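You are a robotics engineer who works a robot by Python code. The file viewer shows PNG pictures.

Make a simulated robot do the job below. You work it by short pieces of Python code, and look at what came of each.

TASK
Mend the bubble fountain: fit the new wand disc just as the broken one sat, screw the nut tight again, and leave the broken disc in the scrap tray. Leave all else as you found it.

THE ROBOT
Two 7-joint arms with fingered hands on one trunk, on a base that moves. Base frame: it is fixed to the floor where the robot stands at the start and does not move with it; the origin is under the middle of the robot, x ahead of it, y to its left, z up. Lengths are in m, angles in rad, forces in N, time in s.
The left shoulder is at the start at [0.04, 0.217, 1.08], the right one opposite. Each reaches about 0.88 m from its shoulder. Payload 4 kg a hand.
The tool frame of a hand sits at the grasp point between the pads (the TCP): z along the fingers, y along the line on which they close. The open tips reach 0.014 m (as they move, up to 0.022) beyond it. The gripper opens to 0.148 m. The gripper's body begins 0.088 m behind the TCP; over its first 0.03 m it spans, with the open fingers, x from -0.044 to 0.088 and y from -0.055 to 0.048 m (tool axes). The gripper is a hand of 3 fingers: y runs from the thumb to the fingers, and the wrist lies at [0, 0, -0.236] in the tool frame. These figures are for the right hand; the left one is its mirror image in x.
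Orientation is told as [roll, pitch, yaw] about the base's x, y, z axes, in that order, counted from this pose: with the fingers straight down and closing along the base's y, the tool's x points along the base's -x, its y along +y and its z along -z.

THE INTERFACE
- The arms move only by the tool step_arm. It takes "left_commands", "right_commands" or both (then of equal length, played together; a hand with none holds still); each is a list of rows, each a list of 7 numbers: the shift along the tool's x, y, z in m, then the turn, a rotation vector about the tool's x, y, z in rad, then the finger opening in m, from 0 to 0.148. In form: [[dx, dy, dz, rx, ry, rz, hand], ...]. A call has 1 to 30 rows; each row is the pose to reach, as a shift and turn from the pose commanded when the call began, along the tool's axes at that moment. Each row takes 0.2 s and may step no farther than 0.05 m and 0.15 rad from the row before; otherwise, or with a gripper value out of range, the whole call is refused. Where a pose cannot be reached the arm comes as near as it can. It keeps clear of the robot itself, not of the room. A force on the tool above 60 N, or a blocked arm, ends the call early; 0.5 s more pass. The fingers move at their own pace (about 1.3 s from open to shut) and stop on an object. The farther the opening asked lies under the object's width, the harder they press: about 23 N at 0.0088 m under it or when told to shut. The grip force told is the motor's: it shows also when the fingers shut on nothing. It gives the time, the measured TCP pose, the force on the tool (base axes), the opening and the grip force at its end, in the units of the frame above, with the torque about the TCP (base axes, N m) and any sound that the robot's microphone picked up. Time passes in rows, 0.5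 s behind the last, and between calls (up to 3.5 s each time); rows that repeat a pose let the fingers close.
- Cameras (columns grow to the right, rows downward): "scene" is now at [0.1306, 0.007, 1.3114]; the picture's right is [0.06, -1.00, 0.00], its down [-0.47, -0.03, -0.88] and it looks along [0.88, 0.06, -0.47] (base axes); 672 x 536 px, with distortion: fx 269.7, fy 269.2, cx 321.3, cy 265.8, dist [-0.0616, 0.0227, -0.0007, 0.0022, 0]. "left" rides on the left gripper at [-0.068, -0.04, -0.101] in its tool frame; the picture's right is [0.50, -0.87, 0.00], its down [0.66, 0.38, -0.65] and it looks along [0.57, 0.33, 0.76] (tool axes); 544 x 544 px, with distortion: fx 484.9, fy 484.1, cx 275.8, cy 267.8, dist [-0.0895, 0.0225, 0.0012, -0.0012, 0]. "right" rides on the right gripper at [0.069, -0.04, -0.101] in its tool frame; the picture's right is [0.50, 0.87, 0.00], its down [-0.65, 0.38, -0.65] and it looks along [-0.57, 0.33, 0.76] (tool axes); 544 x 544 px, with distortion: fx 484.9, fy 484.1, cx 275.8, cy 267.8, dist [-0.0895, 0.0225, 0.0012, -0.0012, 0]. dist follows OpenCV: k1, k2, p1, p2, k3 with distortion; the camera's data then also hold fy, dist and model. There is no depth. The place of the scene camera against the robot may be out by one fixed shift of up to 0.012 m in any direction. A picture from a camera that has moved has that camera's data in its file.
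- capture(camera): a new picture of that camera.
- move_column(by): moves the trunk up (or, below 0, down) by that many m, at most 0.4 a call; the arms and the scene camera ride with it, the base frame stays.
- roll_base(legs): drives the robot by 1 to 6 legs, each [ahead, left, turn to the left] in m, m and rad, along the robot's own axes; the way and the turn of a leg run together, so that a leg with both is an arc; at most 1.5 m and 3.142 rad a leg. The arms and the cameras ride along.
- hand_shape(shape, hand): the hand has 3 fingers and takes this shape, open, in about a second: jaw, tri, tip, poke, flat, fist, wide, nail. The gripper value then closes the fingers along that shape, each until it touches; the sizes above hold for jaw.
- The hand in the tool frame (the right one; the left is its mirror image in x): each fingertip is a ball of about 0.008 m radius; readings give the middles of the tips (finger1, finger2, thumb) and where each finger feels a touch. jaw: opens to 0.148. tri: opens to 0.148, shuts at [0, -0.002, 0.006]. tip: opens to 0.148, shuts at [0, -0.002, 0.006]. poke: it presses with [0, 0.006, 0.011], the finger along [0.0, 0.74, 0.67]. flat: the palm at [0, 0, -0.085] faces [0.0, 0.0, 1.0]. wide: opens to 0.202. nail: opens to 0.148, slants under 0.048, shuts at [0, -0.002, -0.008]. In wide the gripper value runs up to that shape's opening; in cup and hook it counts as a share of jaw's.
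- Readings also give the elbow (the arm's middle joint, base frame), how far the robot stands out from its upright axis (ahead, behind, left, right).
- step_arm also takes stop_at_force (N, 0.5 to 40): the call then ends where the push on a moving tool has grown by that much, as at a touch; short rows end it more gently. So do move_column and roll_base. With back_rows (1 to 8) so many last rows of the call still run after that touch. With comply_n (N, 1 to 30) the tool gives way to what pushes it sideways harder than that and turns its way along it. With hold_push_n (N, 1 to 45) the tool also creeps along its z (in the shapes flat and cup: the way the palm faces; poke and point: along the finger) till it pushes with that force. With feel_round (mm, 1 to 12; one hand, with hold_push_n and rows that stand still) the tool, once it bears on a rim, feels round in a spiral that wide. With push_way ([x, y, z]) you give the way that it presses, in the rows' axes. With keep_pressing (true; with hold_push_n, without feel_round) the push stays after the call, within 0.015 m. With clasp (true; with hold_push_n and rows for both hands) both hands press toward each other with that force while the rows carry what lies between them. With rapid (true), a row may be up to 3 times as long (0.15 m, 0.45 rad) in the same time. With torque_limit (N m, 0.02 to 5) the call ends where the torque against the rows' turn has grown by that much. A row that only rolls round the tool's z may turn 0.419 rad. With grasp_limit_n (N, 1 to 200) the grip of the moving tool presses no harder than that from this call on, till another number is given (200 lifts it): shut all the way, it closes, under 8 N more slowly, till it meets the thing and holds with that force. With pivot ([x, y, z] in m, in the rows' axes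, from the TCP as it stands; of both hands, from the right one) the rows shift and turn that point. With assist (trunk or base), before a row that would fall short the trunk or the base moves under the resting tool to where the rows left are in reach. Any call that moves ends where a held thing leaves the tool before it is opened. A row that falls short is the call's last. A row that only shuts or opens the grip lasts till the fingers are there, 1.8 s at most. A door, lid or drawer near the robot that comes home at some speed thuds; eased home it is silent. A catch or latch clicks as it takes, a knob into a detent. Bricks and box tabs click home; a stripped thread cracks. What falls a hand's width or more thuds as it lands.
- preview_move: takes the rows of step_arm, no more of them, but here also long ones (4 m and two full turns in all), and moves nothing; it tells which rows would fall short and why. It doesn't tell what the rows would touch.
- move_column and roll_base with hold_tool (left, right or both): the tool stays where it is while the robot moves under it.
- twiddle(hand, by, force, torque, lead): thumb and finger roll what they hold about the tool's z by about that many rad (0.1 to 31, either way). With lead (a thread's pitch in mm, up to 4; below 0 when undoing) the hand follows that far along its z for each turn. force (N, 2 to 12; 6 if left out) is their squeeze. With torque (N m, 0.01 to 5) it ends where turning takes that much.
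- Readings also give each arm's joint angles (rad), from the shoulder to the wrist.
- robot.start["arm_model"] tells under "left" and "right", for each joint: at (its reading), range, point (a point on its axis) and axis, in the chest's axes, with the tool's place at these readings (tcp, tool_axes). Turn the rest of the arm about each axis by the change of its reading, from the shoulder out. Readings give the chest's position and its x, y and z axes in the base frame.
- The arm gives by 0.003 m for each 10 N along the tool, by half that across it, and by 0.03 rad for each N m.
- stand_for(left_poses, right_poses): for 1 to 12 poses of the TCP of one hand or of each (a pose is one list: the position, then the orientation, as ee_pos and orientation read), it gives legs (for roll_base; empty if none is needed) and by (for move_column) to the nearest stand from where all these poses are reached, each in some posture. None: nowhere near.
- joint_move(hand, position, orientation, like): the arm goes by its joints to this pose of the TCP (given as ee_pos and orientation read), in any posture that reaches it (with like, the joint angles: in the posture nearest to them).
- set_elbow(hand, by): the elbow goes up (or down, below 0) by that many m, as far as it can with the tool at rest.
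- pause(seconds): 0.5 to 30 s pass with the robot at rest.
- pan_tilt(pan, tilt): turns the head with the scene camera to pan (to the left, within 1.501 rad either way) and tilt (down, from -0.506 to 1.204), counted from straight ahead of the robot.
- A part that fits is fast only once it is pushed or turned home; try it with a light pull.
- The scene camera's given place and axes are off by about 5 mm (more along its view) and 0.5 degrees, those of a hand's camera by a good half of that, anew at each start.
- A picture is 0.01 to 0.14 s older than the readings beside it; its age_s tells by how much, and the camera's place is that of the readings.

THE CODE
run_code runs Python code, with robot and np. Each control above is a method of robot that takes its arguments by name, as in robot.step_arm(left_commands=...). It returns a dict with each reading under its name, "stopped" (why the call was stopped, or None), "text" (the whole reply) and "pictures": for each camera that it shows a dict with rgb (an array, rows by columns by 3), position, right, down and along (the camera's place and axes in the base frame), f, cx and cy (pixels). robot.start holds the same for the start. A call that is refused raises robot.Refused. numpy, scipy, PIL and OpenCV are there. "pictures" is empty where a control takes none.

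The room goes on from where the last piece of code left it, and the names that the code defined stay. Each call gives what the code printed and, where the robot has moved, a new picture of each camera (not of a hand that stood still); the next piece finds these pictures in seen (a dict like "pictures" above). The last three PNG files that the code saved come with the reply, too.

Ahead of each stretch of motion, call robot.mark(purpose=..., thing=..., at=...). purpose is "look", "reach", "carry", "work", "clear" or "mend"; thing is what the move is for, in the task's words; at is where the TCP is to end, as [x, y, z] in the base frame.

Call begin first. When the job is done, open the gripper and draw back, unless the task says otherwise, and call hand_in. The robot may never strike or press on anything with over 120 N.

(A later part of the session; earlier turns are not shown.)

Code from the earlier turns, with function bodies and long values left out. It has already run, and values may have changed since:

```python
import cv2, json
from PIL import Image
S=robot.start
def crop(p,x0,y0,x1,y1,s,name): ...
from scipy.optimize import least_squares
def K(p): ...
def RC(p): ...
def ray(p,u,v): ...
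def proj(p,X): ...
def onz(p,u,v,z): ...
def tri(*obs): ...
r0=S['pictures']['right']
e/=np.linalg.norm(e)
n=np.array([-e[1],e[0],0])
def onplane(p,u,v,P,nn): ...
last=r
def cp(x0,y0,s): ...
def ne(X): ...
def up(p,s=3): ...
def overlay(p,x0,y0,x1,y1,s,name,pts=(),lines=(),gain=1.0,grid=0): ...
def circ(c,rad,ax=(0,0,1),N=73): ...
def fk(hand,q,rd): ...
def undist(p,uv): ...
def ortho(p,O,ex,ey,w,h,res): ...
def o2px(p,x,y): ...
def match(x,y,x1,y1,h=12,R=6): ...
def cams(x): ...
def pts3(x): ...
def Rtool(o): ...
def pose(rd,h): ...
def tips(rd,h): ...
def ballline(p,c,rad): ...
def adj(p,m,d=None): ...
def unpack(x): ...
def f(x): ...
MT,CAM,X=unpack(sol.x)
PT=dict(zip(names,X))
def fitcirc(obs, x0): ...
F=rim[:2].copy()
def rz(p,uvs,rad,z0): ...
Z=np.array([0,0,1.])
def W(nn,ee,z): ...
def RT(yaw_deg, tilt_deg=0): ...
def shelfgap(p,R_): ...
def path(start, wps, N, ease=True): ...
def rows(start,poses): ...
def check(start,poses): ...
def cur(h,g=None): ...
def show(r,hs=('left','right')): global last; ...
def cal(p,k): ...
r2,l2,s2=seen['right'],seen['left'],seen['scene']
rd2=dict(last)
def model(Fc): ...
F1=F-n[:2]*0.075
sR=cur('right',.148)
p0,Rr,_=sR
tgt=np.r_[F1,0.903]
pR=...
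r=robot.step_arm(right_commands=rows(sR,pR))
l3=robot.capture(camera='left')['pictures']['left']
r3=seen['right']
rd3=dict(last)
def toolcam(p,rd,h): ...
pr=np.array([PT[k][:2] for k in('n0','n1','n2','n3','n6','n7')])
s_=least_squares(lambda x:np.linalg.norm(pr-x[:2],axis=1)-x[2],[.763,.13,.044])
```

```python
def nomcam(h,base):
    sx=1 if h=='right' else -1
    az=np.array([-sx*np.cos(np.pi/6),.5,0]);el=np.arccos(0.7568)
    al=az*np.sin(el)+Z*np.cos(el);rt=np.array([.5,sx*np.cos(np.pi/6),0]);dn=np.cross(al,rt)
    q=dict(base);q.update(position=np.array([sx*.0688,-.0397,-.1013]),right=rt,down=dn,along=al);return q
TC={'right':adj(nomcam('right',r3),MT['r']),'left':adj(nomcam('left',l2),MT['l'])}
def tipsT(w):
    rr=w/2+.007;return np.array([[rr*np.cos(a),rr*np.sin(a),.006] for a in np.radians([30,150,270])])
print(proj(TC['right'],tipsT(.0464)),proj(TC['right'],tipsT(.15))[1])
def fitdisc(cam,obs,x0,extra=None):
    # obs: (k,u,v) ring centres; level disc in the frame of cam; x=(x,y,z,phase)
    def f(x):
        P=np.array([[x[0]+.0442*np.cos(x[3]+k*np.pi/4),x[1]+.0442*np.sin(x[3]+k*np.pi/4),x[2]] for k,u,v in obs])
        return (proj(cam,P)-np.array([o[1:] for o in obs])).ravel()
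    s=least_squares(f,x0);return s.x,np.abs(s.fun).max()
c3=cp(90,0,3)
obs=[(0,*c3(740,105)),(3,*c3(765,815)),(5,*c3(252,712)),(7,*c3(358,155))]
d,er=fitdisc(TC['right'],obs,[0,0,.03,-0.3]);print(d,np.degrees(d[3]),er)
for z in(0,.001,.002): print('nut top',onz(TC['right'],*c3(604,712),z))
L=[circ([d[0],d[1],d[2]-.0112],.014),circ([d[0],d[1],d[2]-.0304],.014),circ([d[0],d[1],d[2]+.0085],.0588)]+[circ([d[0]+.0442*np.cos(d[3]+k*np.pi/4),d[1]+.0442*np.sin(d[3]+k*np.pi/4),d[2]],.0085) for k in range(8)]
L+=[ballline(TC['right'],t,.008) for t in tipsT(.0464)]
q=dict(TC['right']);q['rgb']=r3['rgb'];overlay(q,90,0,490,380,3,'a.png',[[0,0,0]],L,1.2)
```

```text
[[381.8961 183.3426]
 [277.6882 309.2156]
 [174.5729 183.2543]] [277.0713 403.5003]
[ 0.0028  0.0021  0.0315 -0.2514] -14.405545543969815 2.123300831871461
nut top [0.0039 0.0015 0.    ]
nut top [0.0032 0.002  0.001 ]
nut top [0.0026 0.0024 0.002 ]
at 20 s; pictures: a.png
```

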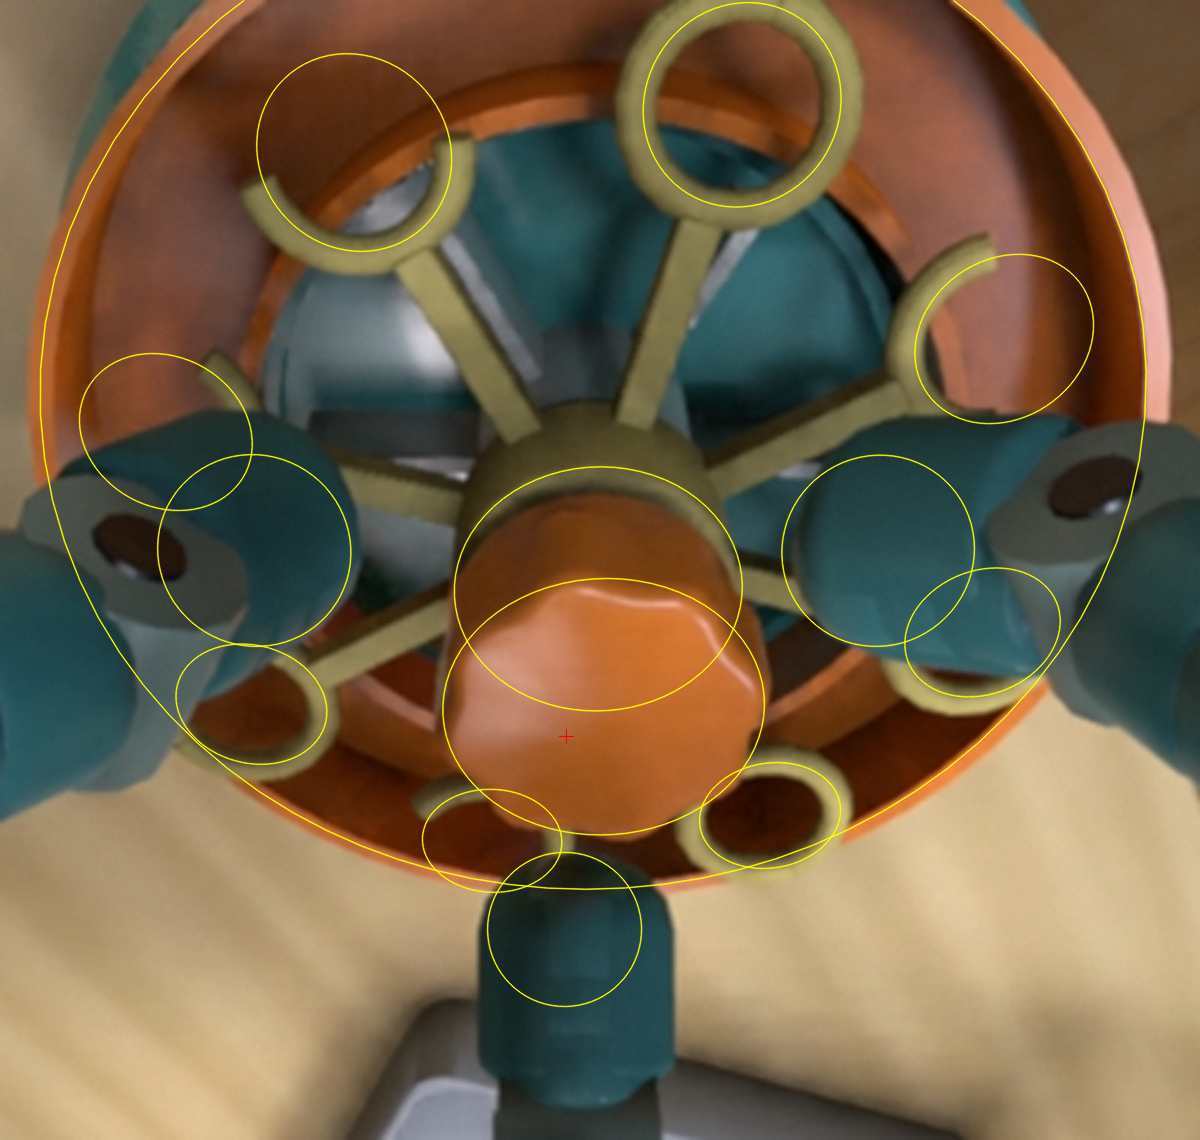

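```python
m=np.zeros(6);m[3]=-0.0011;TC['right']=adj(TC['right'],m)
sR=cur('right');p0,Rr,_=sR
d_=np.array([.0025,.001,.0015])
robot.mark(purpose="reach",thing="nut",at=list(map(float,p0+Rr@d_)))
r=robot.step_arm(right_commands=[[*d_,0,0,0,.036]]);show(r,('right',));r4=r['pictures']['right']
robot.mark(purpose="work",thing="nut",at=list(map(float,p0+Rr@d_)))
r=robot.twiddle(hand='right',by=-0.5,force=8,lead=-1.5);show(r,('right',));print(r['right_fingertips'])
r5=robot.capture(camera='right')['pictures']['right']
Image.fromarray(cv2.resize(np.hstack([r4['rgb'][:340,90:490],r5['rgb'][:340,90:490]]),None,fx=1.8,fy=1.8,interpolation=cv2.INTER_CUBIC)).save('a.png')
```

```text
t 20.4 stopped None
right ne [0.0478 0.4924 0.9024] ori [0.005, 0.0, 0.14] F [0.2, 0.1, -0.6] T [-0.01, 0.0, -0.01] w 0.0377 gf 3.8 gap 0.015 
   q [1.627, 0.227, -1.452, 1.679, -2.215, 2.089, 1.794] elbow [-0.0162  0.7645  1.1056]
  > right joints allow a turn about the tool's z of: [1.571, -4.887]
Traceback (most recent call last):
  File "code25", line 6, in <module>
    r=robot.step_arm(right_commands=[[*d_,0,0,0,.036]]);show(r,('right',));r4=r['pictures']['right']
                                                                              ~~~~~~~~~~~~~^^^^^^^^^
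KeyError: 'right'
at 20 s; pictures: scene, right
```

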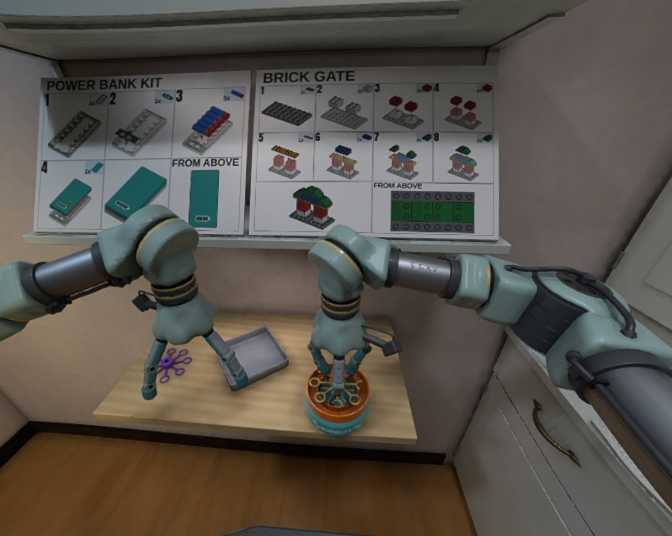

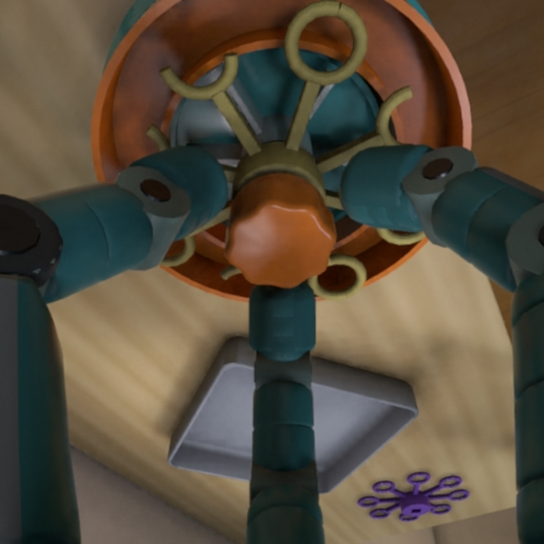

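```python
def cap(c): return robot.capture(camera=c)['pictures'][c]
def side(ps,box,s,name,gain=1.2):
    x0,y0,x1,y1=box
    im=np.hstack([p['rgb'][y0:y1,x0:x1] for p in ps]);im=cv2.resize(im,None,fx=s,fy=s,interpolation=cv2.INTER_CUBIC)
    Image.fromarray(np.clip(im*float(gain),0,255).astype(np.uint8)).save(name)
r4=seen['right'];l4=cap('left');rd4=dict(last)
robot.mark(purpose="work",thing="nut",at=last['right_ee_pos'])
r=robot.twiddle(hand='right',by=-0.5,force=8,lead=-1.5);show(r,('right',));print(r['right_fingertips'])
r5=cap('right');l5=cap('left')
side([r4,r5],(90,0,490,340),1.8,'a.png');side([l4,l5],(300,310,510,544),3.4,'b.png',1)
```

```text
t 26.7 stopped None
right ne [0.0477 0.4924 0.9029] ori [0.008, 0.002, 0.637] F [0.7, 0.4, -0.2] T [0.02, 0.0, 0.02] w 0.035 gf 0.0 gap 0.014 
   q [1.702, 0.232, -1.548, 1.674, -2.079, 1.963, 1.354] elbow [-0.0198  0.764   1.1263]
  > left_mean force: [-0.1, -0.16, -0.11]
  > right_mean force: [0.38, -0.48, 0.4]
  > fingers rolled: -0.506
  > strokes: 1
[[0.0219, 0.0133, 0.0066], [-0.0223, 0.0126, 0.0054], [-0.0001, -0.0262, 0.0057]]
at 27 s; pictures: scene, right, a.png, b.png
```

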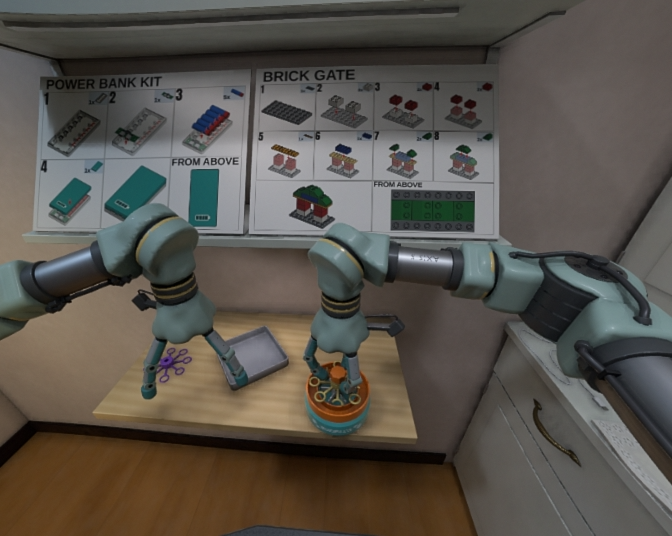

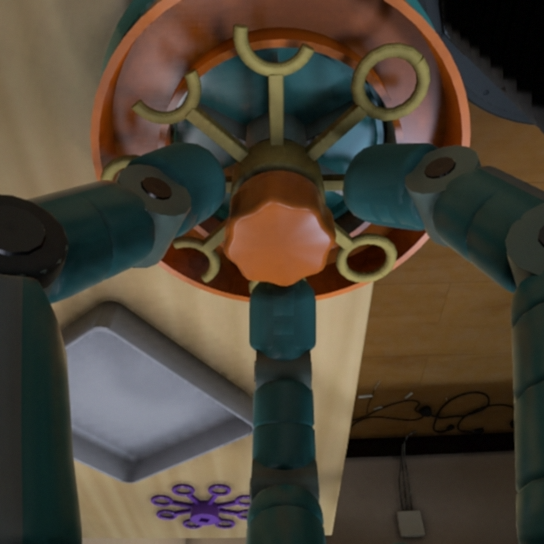

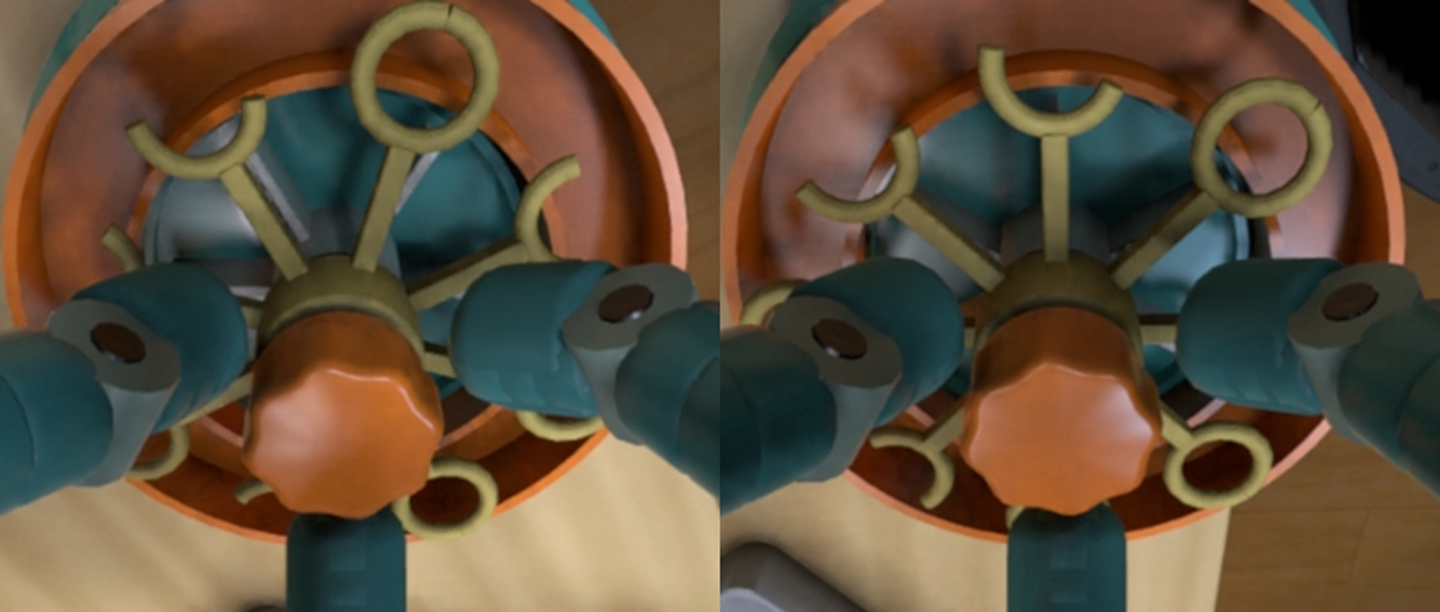

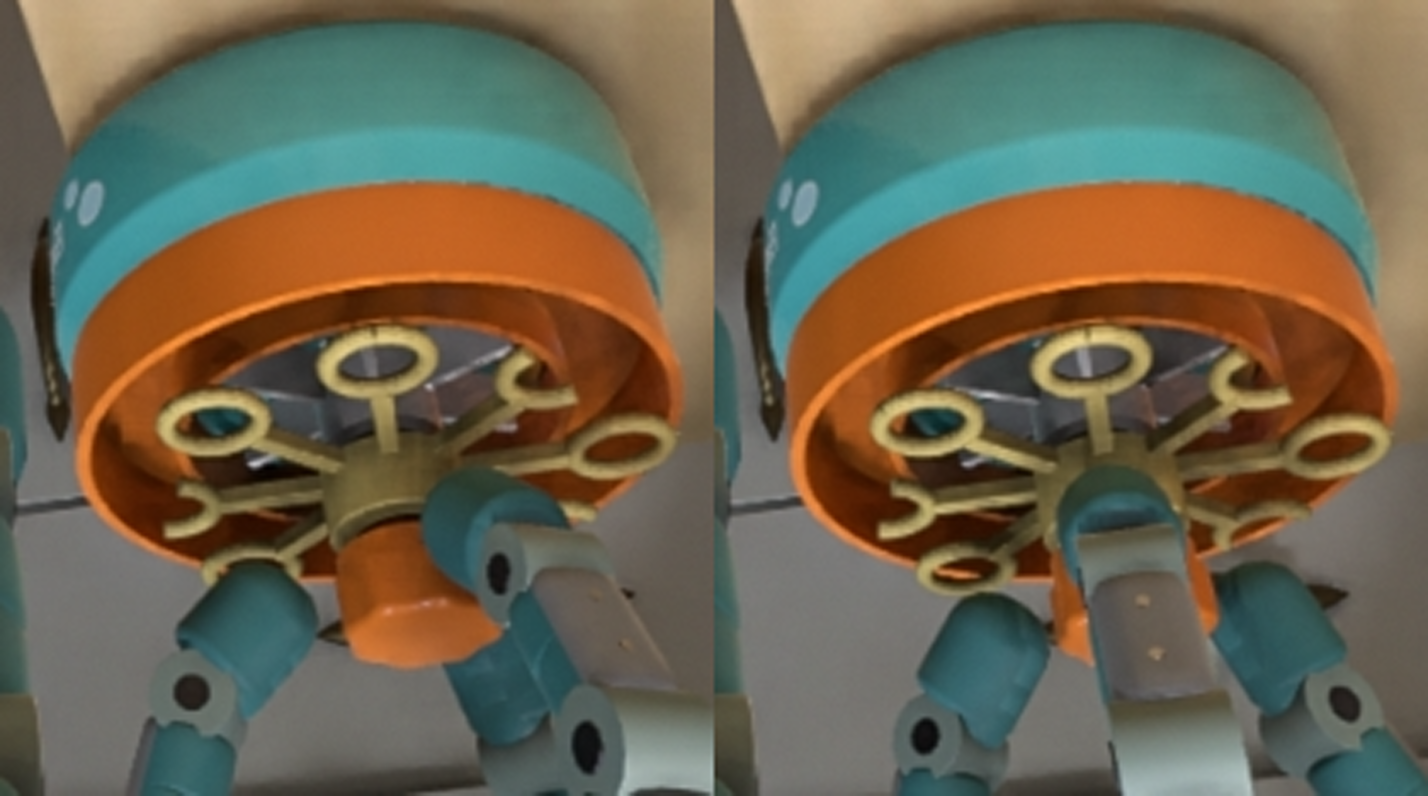

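```python
robot.mark(purpose="work",thing="nut",at=last['right_ee_pos'])
r=robot.twiddle(hand='right',by=-12.5,force=9,lead=-1.5);show(r,('right',));print(r['right_fingertips'])
r6=cap('right');l6=cap('left')
side([r5,r6],(90,0,490,340),1.8,'a.png');side([l4,l6],(300,310,510,544),3.4,'b.png',1)
```

```text
t 78.1 stopped None
right ne [0.0495 0.4928 0.9032] ori [-0.009, -0.009, -2.573] F [-0.4, -0.1, 0.0] T [-0.01, 0.01, -0.01] w 0.0341 gf 0.0 gap 0.011 
   q [1.932, 0.197, -1.869, 1.658, -1.689, 1.59, -1.634] elbow [-0.0341  0.7528  1.1976]
  > left_mean force: [0.02, -0.12, -0.05]
  > right_mean force: [-0.1, 0.09, 0.01]
  > fingers rolled: -12.497
  > strokes: 5
[[0.0211, 0.0117, 0.0069], [-0.0207, 0.0127, 0.006], [-0.0001, -0.0248, 0.0052]]
at 78 s; pictures: scene, right, a.png, b.png
```

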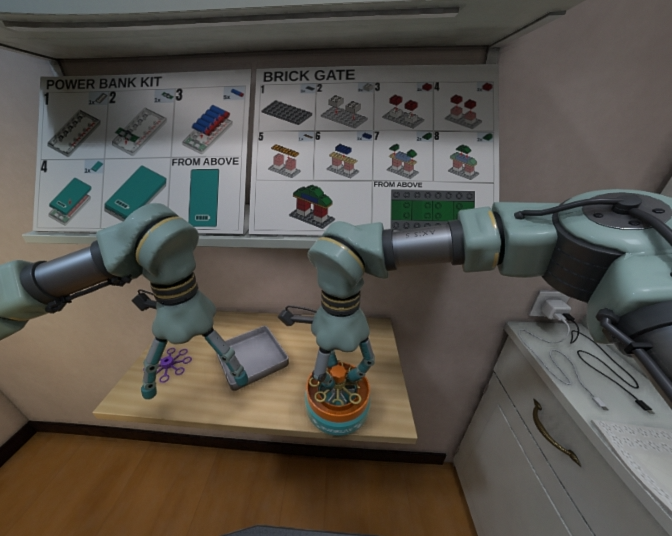

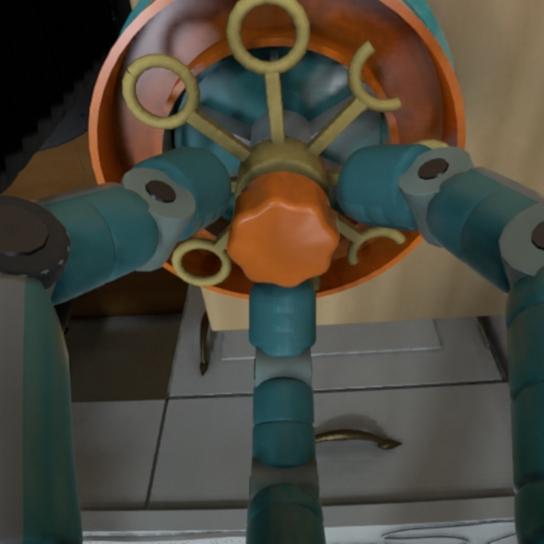

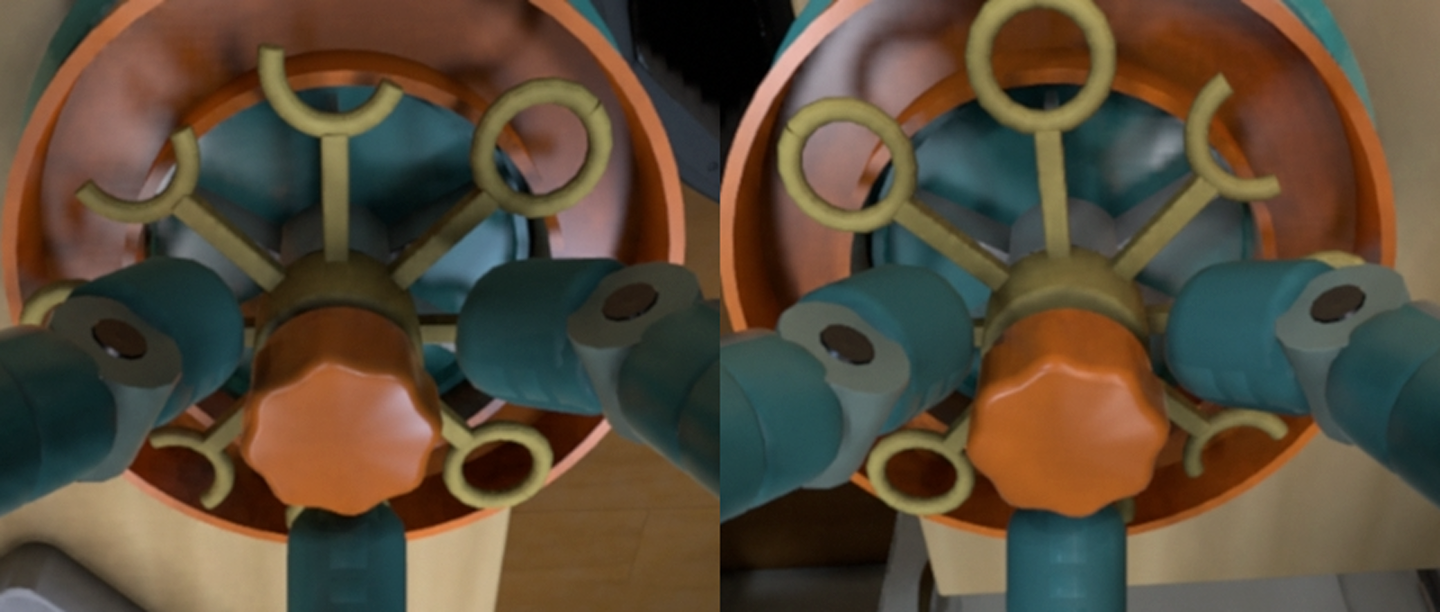

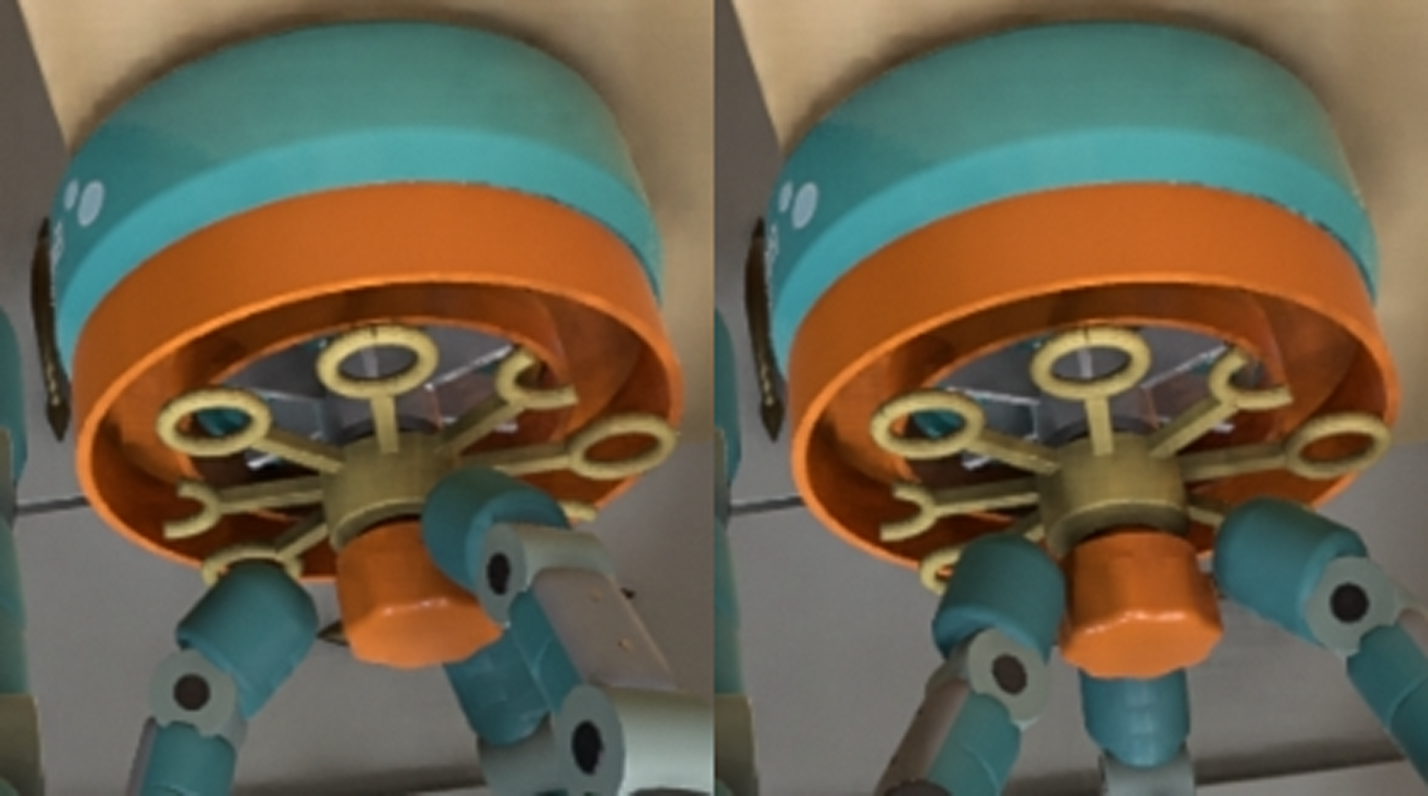

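```python
robot.mark(purpose="work",thing="nut",at=last['right_ee_pos'])
r=robot.twiddle(hand='right',by=-19,force=8,lead=-1.0);show(r,('right',));print(r['right_fingertips'])
r7=cap('right');l7=cap('left')
side([r6,r7],(90,0,490,340),1.8,'a.png');side([l4,l7],(300,310,510,544),3.4,'b.png',1)
```

```text
t 134.8 stopped it has come off its thread and is still held
right ne [0.05   0.4923 0.91  ] ori [-0.02, 0.003, -1.702] F [0.7, -0.1, 0.2] T [-0.01, -0.05, 0.02] w 0.0247 gf 7.8 gap 0.010 
   q [1.967, 0.188, -1.901, 1.648, -1.635, 1.564, -2.513] elbow [-0.0378  0.75    1.2096]
  > right_touch: [[0.013, 0.0082, 0.0059], [-0.0137, 0.0072, 0.006], [-0.0003, -0.0139, 0.0069]]
  > fingers rolled: -13.439
  > strokes: 5
  > stopped: it has come off its thread and is still held
[[0.018, 0.0103, 0.0058], [-0.0179, 0.01, 0.0058], [-0.0006, -0.019, 0.0059]]
at 135 s; pictures: scene, right, a.png, b.png
```

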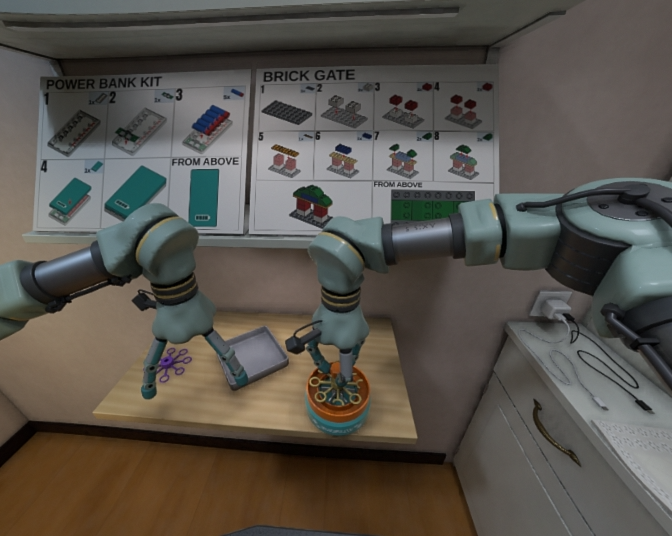

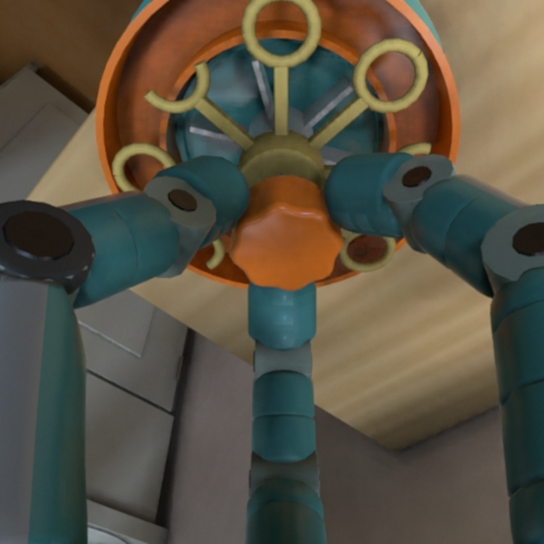

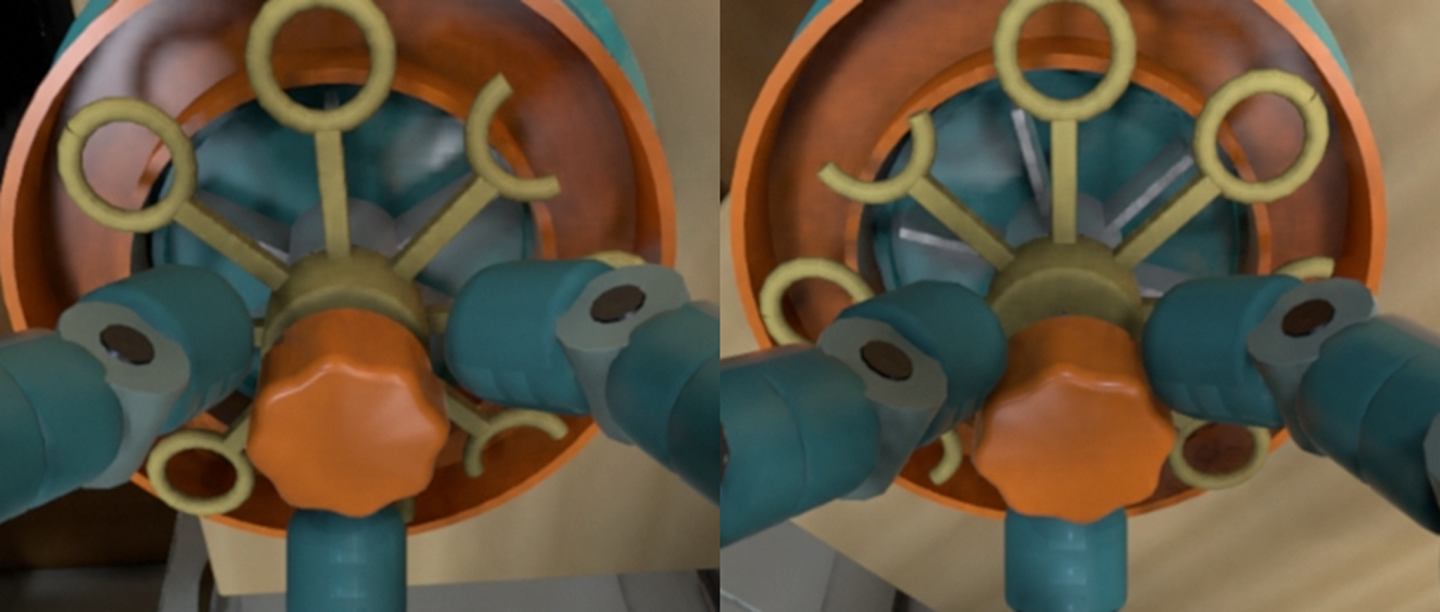

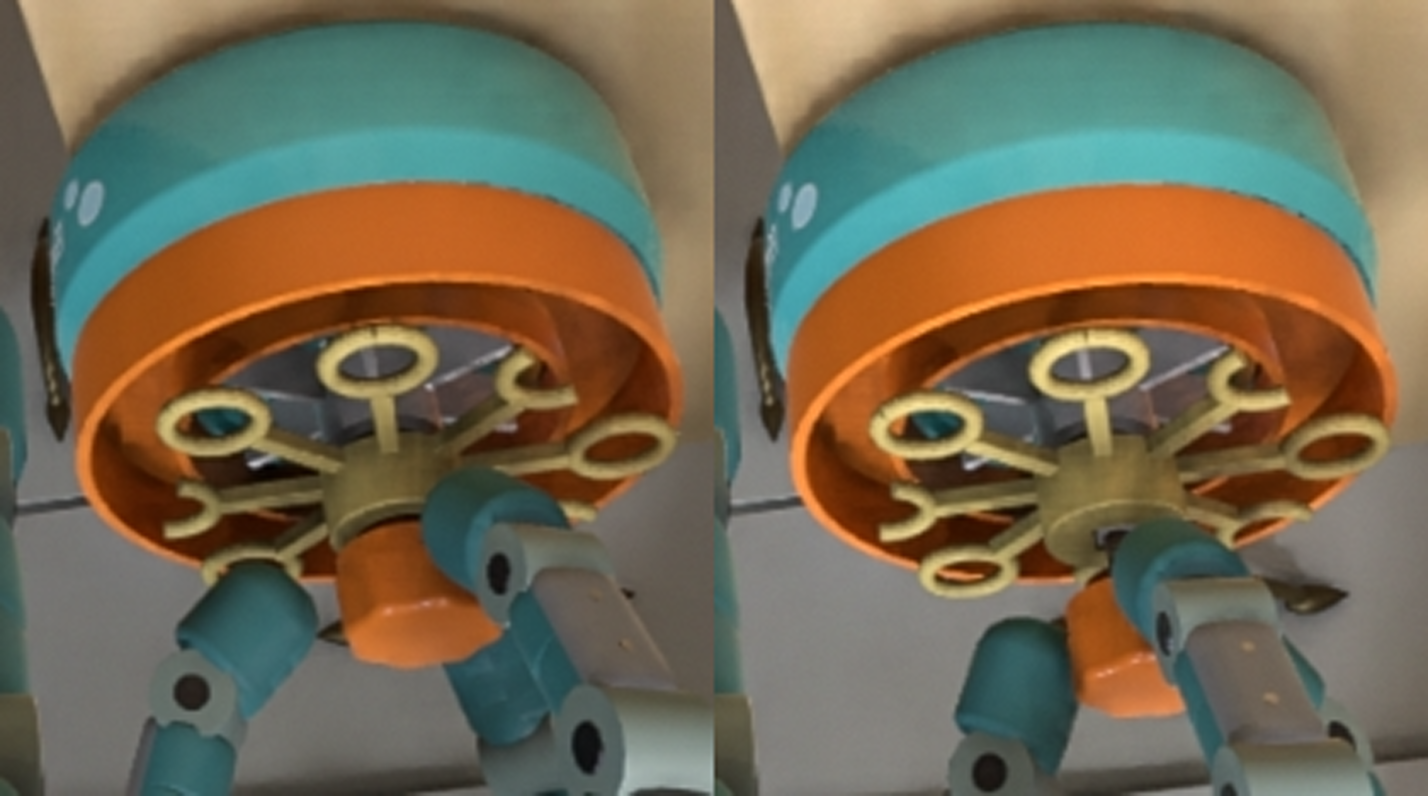

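```python
rd7=dict(last);NUTPOSE=pose(last,'right')
F1=np.array([np.mean([pose(x,'right')[0][i] for x in(rd4,rd7)]) for i in(0,1)]);print(ne(np.r_[F1,0]))
tL=np.r_[F1,0.903]
robot.mark(purpose="reach",thing="broken disc",at=list(map(float,tL)))
r=robot.hand_shape(shape='tip',hand='left');show(r,())
sR=cur('right',0.0);sL=cur('left',.148);p0,Rr,_=sR
tR=W(0.03,0.71,0.935)
pR=[(p0+Z*.005,Rr,0),(p0+Z*.013,Rr,0)];pR+=path(pR[-1],[(p0+Z*.022+e*.02-n*.003,Rr,0,.2),(tR,Rr,0,1)],10);pR+=[pR[-1]]*3
pL=[sL]*2+path(sL,[(W(.04,.42,.93),RT(100),.075,.55),(np.r_[F1,.92]-e*.004,RT(99),.052,.82),(tL,RT(99),.046,1)],13)
print(check(sR,pR),check(sL,pL),[round(np.linalg.norm(a[0]-b[0]),3) for a,b in zip(pL,pR)])
r=robot.step_arm(left_commands=rows(sL,pL),right_commands=rows(sR,pR),grasp_limit_n=8);show(r)
```

```text
[0.0489 0.4923 0.    ]
t 135.7 stopped None
  > right_touch: [[0.0131, 0.0079, 0.0057], [-0.0142, 0.0078, 0.0061], [0.0002, -0.0138, 0.0068]]
step 0.032 turn 0.000 shelf gap 0.012 (end 0.038) step 0.030 turn 0.014 shelf gap 0.015 (end 0.015) [np.float64(0.244), np.float64(0.243), np.float64(0.232), np.float64(0.22), np.float64(0.209), np.float64(0.203), np.float64(0.2), np.float64(0.201), np.float64(0.206), np.float64(0.209), np.float64(0.212), np.float64(0.223), np.float64(0.221), np.float64(0.22), np.float64(0.221)]
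t 140.1 stopped None
left ne [0.0484 0.4933 0.9035] ori [0.003, -0.002, 1.342] F [0.9, -0.5, -0.4] T [0.04, -0.02, -0.02] w 0.0451 gf 0.1 gap 0.015 
   q [1.567, 0.222, -1.361, 1.677, -2.344, 2.225, 0.82] elbow [-0.0168  0.2244  1.0831]
right ne [0.0306 0.7114 0.9316] ori [-0.017, 0.005, -1.704] F [0.5, 0.0, 0.0] T [-0.03, -0.03, -0.03] w 0.0255 gf 5.3 gap 0.037 
   q [2.131, 0.737, -2.049, 1.943, -1.691, 1.632, -2.817] elbow [-0.1262  0.9372  1.2234]
  > right_touch: [[0.0128, 0.0085, 0.006], [-0.013, 0.0078, 0.0054], [0.0003, -0.0143, 0.0058]]
  > left joints allow a turn about the tool's z of: [4.014, -2.443]
  > right joints allow a turn about the tool's z of: [5.934, -0.175]
at 140 s; pictures: scene, right, left
```

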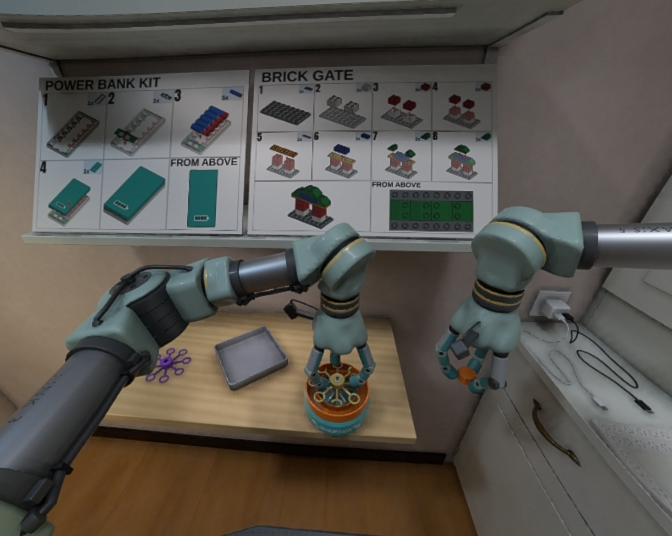

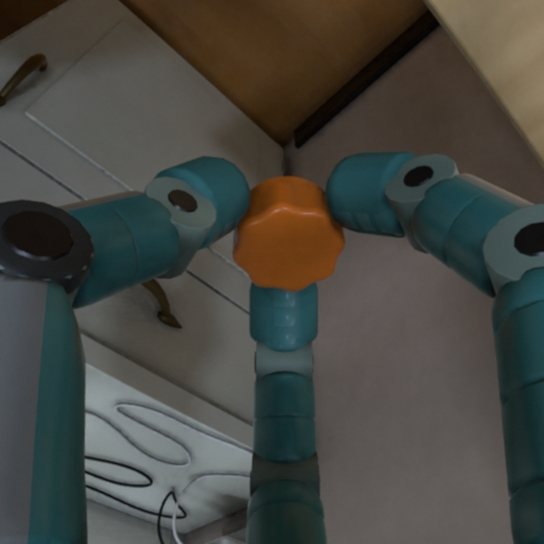

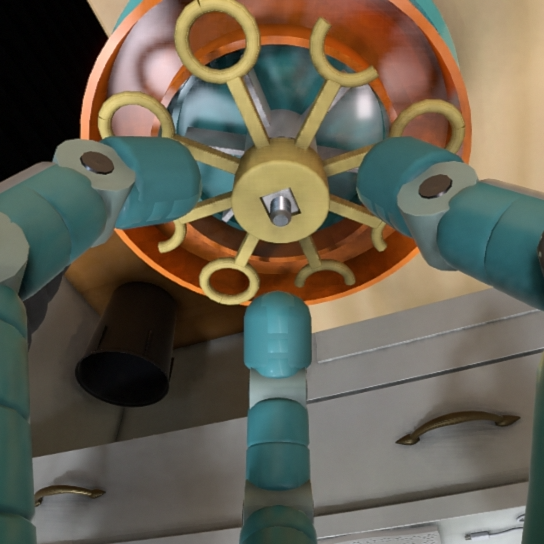

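```python
l8=seen['left'];r8=seen['right'];rd8=dict(last)
def withimg(c,p): q=dict(c);q['rgb']=p['rgb'];return q
crop(l8,220,125,345,255,9,'a.png')
overlay(withimg(TC['left'],l8),70,0,490,380,3,'b.png',[[0,0,0]],[ballline(TC['left'],t,.008) for t in tipsT(.0451)],1)
print(last['left_fingertips'])
```

```text
[[-0.0259, 0.016, 0.0058], [0.0266, 0.016, 0.0064], [-0.0001, -0.0304, 0.0062]]
at 140 s; pictures: a.png, b.png
```

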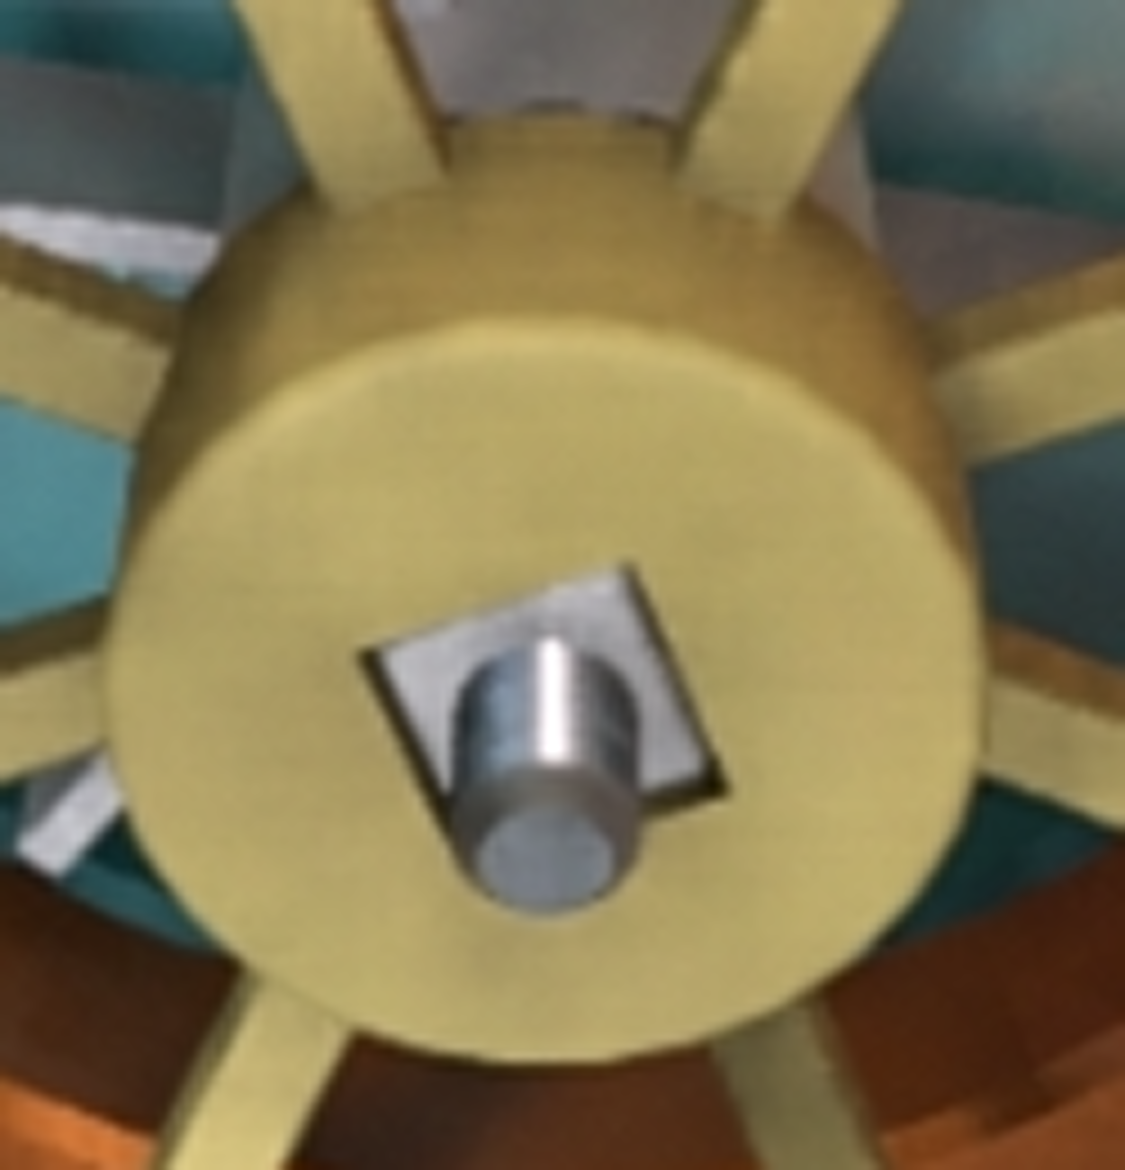

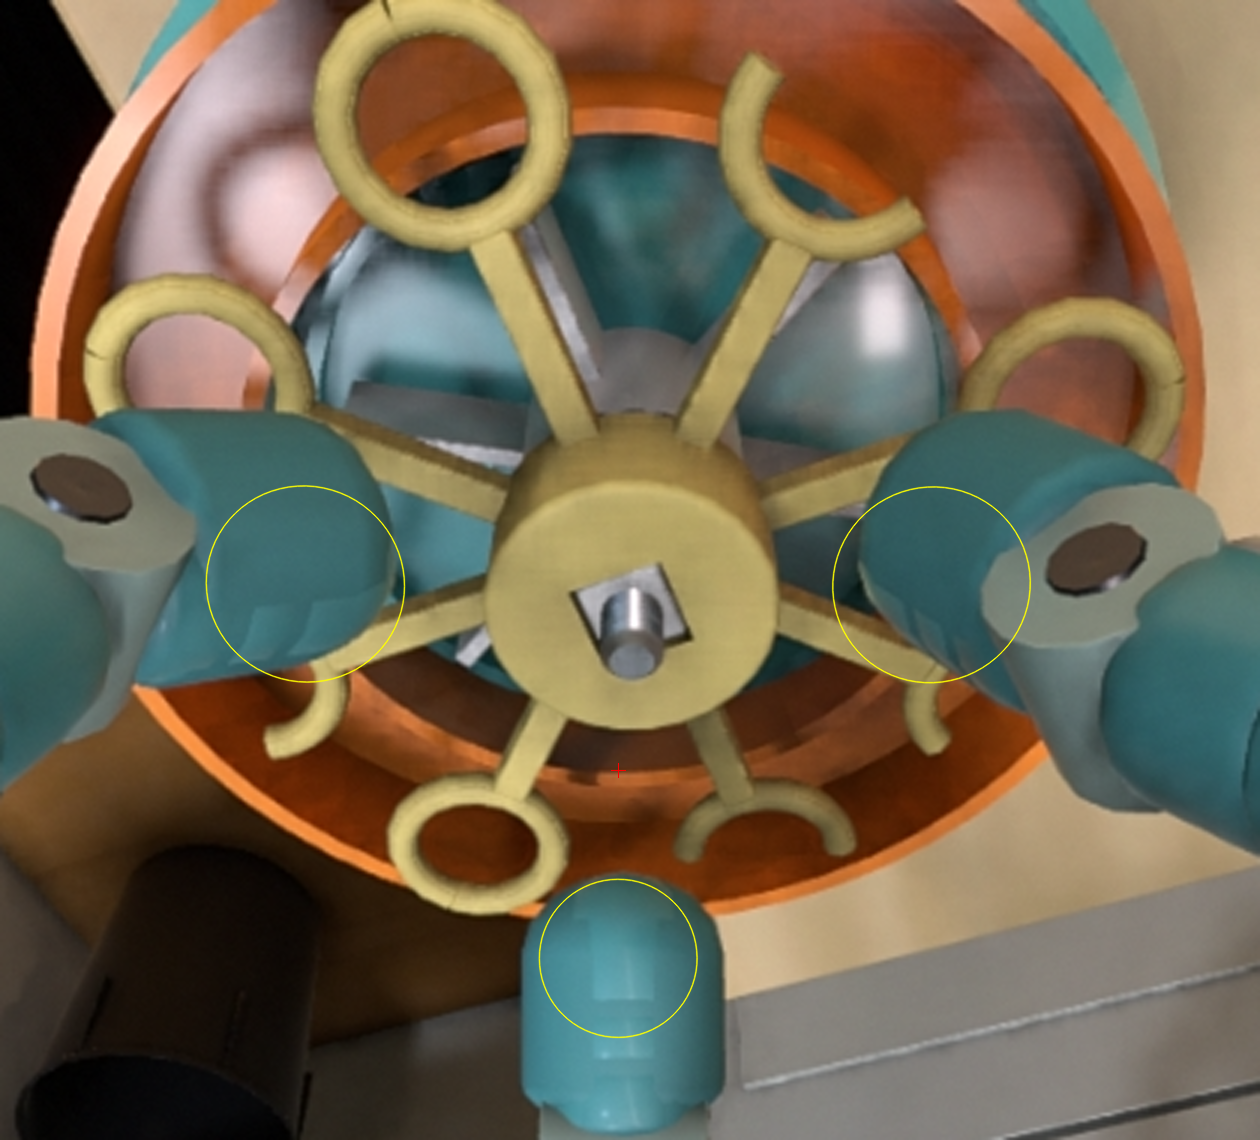

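```python
m=np.zeros(6);m[3]=-0.0005;TC['left']=adj(TC['left'],m)
c8=cp(70,0,3);c9=cp(220,125,9)
obs=[(0,*c8(442,118)),(1,*c8(826,152)),(2,*c8(1071,389)),(5,*c8(477,843)),(7,*c8(199,365)),(4,*c8(766,846))]
d8,er=fitdisc(TC['left'],[o for o in obs if o[0] in(0,5,4)]+[obs[2],obs[4]],[0,0,.03,np.radians(190)]);print(d8,np.degrees(d8[3]),er)
hubpts=[c9(*q) for q in[(105,700),(545,316),(988,700),(545,1065),(240,970),(860,965),(250,410),(850,410)]]
def hubfit(cam,pts,z):
    P=np.array([onz(cam,u,v,z)[:2] for u,v in pts]);s=least_squares(lambda x:np.linalg.norm(P-x[:2],axis=1)-x[2],[0,0,.014]);return s.x
for z in(.018,.019,.02,.021,.022): print(z,hubfit(TC['left'],hubpts,z))
cor=np.array([onz(TC['left'],*c9(*q),d8[2]-.0115)[:2] for q in[(355,652),(633,561),(733,795)]]);print(cor,np.linalg.norm(np.diff(cor,axis=0),axis=1),np.degrees(np.arctan2(*np.diff(cor,axis=0)[:,::-1].T)),(cor[0]+cor[2])/2)
sq=np.array([onz(TC['left'],*c9(*q),d8[2]-.011)[:2] for q in[(381,655),(621,570),(706,765)]]);print(np.linalg.norm(np.diff(sq,axis=0),axis=1),np.degrees(np.arctan2(*np.diff(sq,axis=0)[:,::-1].T)))
for z in(.012,.013,.014,.015): print('stud',z,onz(TC['left'],*c9(545,856),z))
print('stud dia',np.linalg.norm(onz(TC['left'],*c9(452,800),.016)-onz(TC['left'],*c9(640,800),.016)))
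```

```text
[-0.003  -0.0028  0.0316  3.2941] 188.7396193479246 3.120823230202049
0.018 [-0.0031 -0.0027  0.0138]
0.019 [-0.0025 -0.0024  0.0139]
0.02 [-0.002  -0.0021  0.014 ]
0.021 [-0.0014 -0.0018  0.0142]
0.022 [-0.0008 -0.0015  0.0143]
[[-0.0069  0.002 ]
 [-0.0055 -0.0071]
 [ 0.0037 -0.0057]] [0.0092 0.0093] [-81.0165   8.7753] [-0.0016 -0.0019]
[0.0081 0.0078] [-82.5962   8.5272]
stud 0.012 [-0.0022 -0.0021  0.012 ]
stud 0.013 [-0.0016 -0.0017  0.013 ]
stud 0.014 [-0.001  -0.0014  0.014 ]
stud 0.015 [-0.0004 -0.0011  0.015 ]
stud dia 0.005792465960722557
at 140 s; pictures: none, as the robot has not moved
```

```python
sL=cur('left');p0,Rl,_=sL
robot.mark(purpose="reach",thing="broken disc",at=list(map(float,p0-Z*.016)))
rw=[[-.0002,-.001,z,0,0,0,.036] for z in(.005,.009,.012,.0135,.0145,.0155,.0165,.0175,.0185,.0195)]
r=robot.step_arm(left_commands=rw,stop_at_force=2.5);show(r,('left',));print(r['left_fingertips'])
l9=cap('left');crop(l9,130,90,430,350,4,'a.png')
```

```text
t 142.2 stopped stopped in row 8 (left hand): the force on the tool changed by as much as was asked; the commanded pose now lies on the row's line, as far along as the tool got
left ne [0.0506 0.4923 0.8892] ori [0.003, -0.004, 1.342] F [0.4, -0.5, 0.3] T [0.02, 0.01, -0.01] w 0.0354 gf 0.0 gap 0.012 
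   q [1.543, 0.225, -1.374, 1.679, -2.358, 2.203, 0.827] elbow [-0.017   0.2215  1.0745]
  > right_touch: [[0.0118, 0.0083, 0.0052], [-0.0128, 0.0073, 0.0058], [0.0003, -0.0141, 0.0061]]
  > left joints allow a turn about the tool's z of: [4.014, -2.443]
  > stopped in row 8 (left hand): the force on the tool changed by as much as was asked; the commanded pose now lies on the row's line, as far along as the tool got
[[-0.0223, 0.0128, 0.0057], [0.0228, 0.013, 0.0064], [0.0004, -0.025, 0.0063]]
at 142 s; pictures: scene, left, a.png
```

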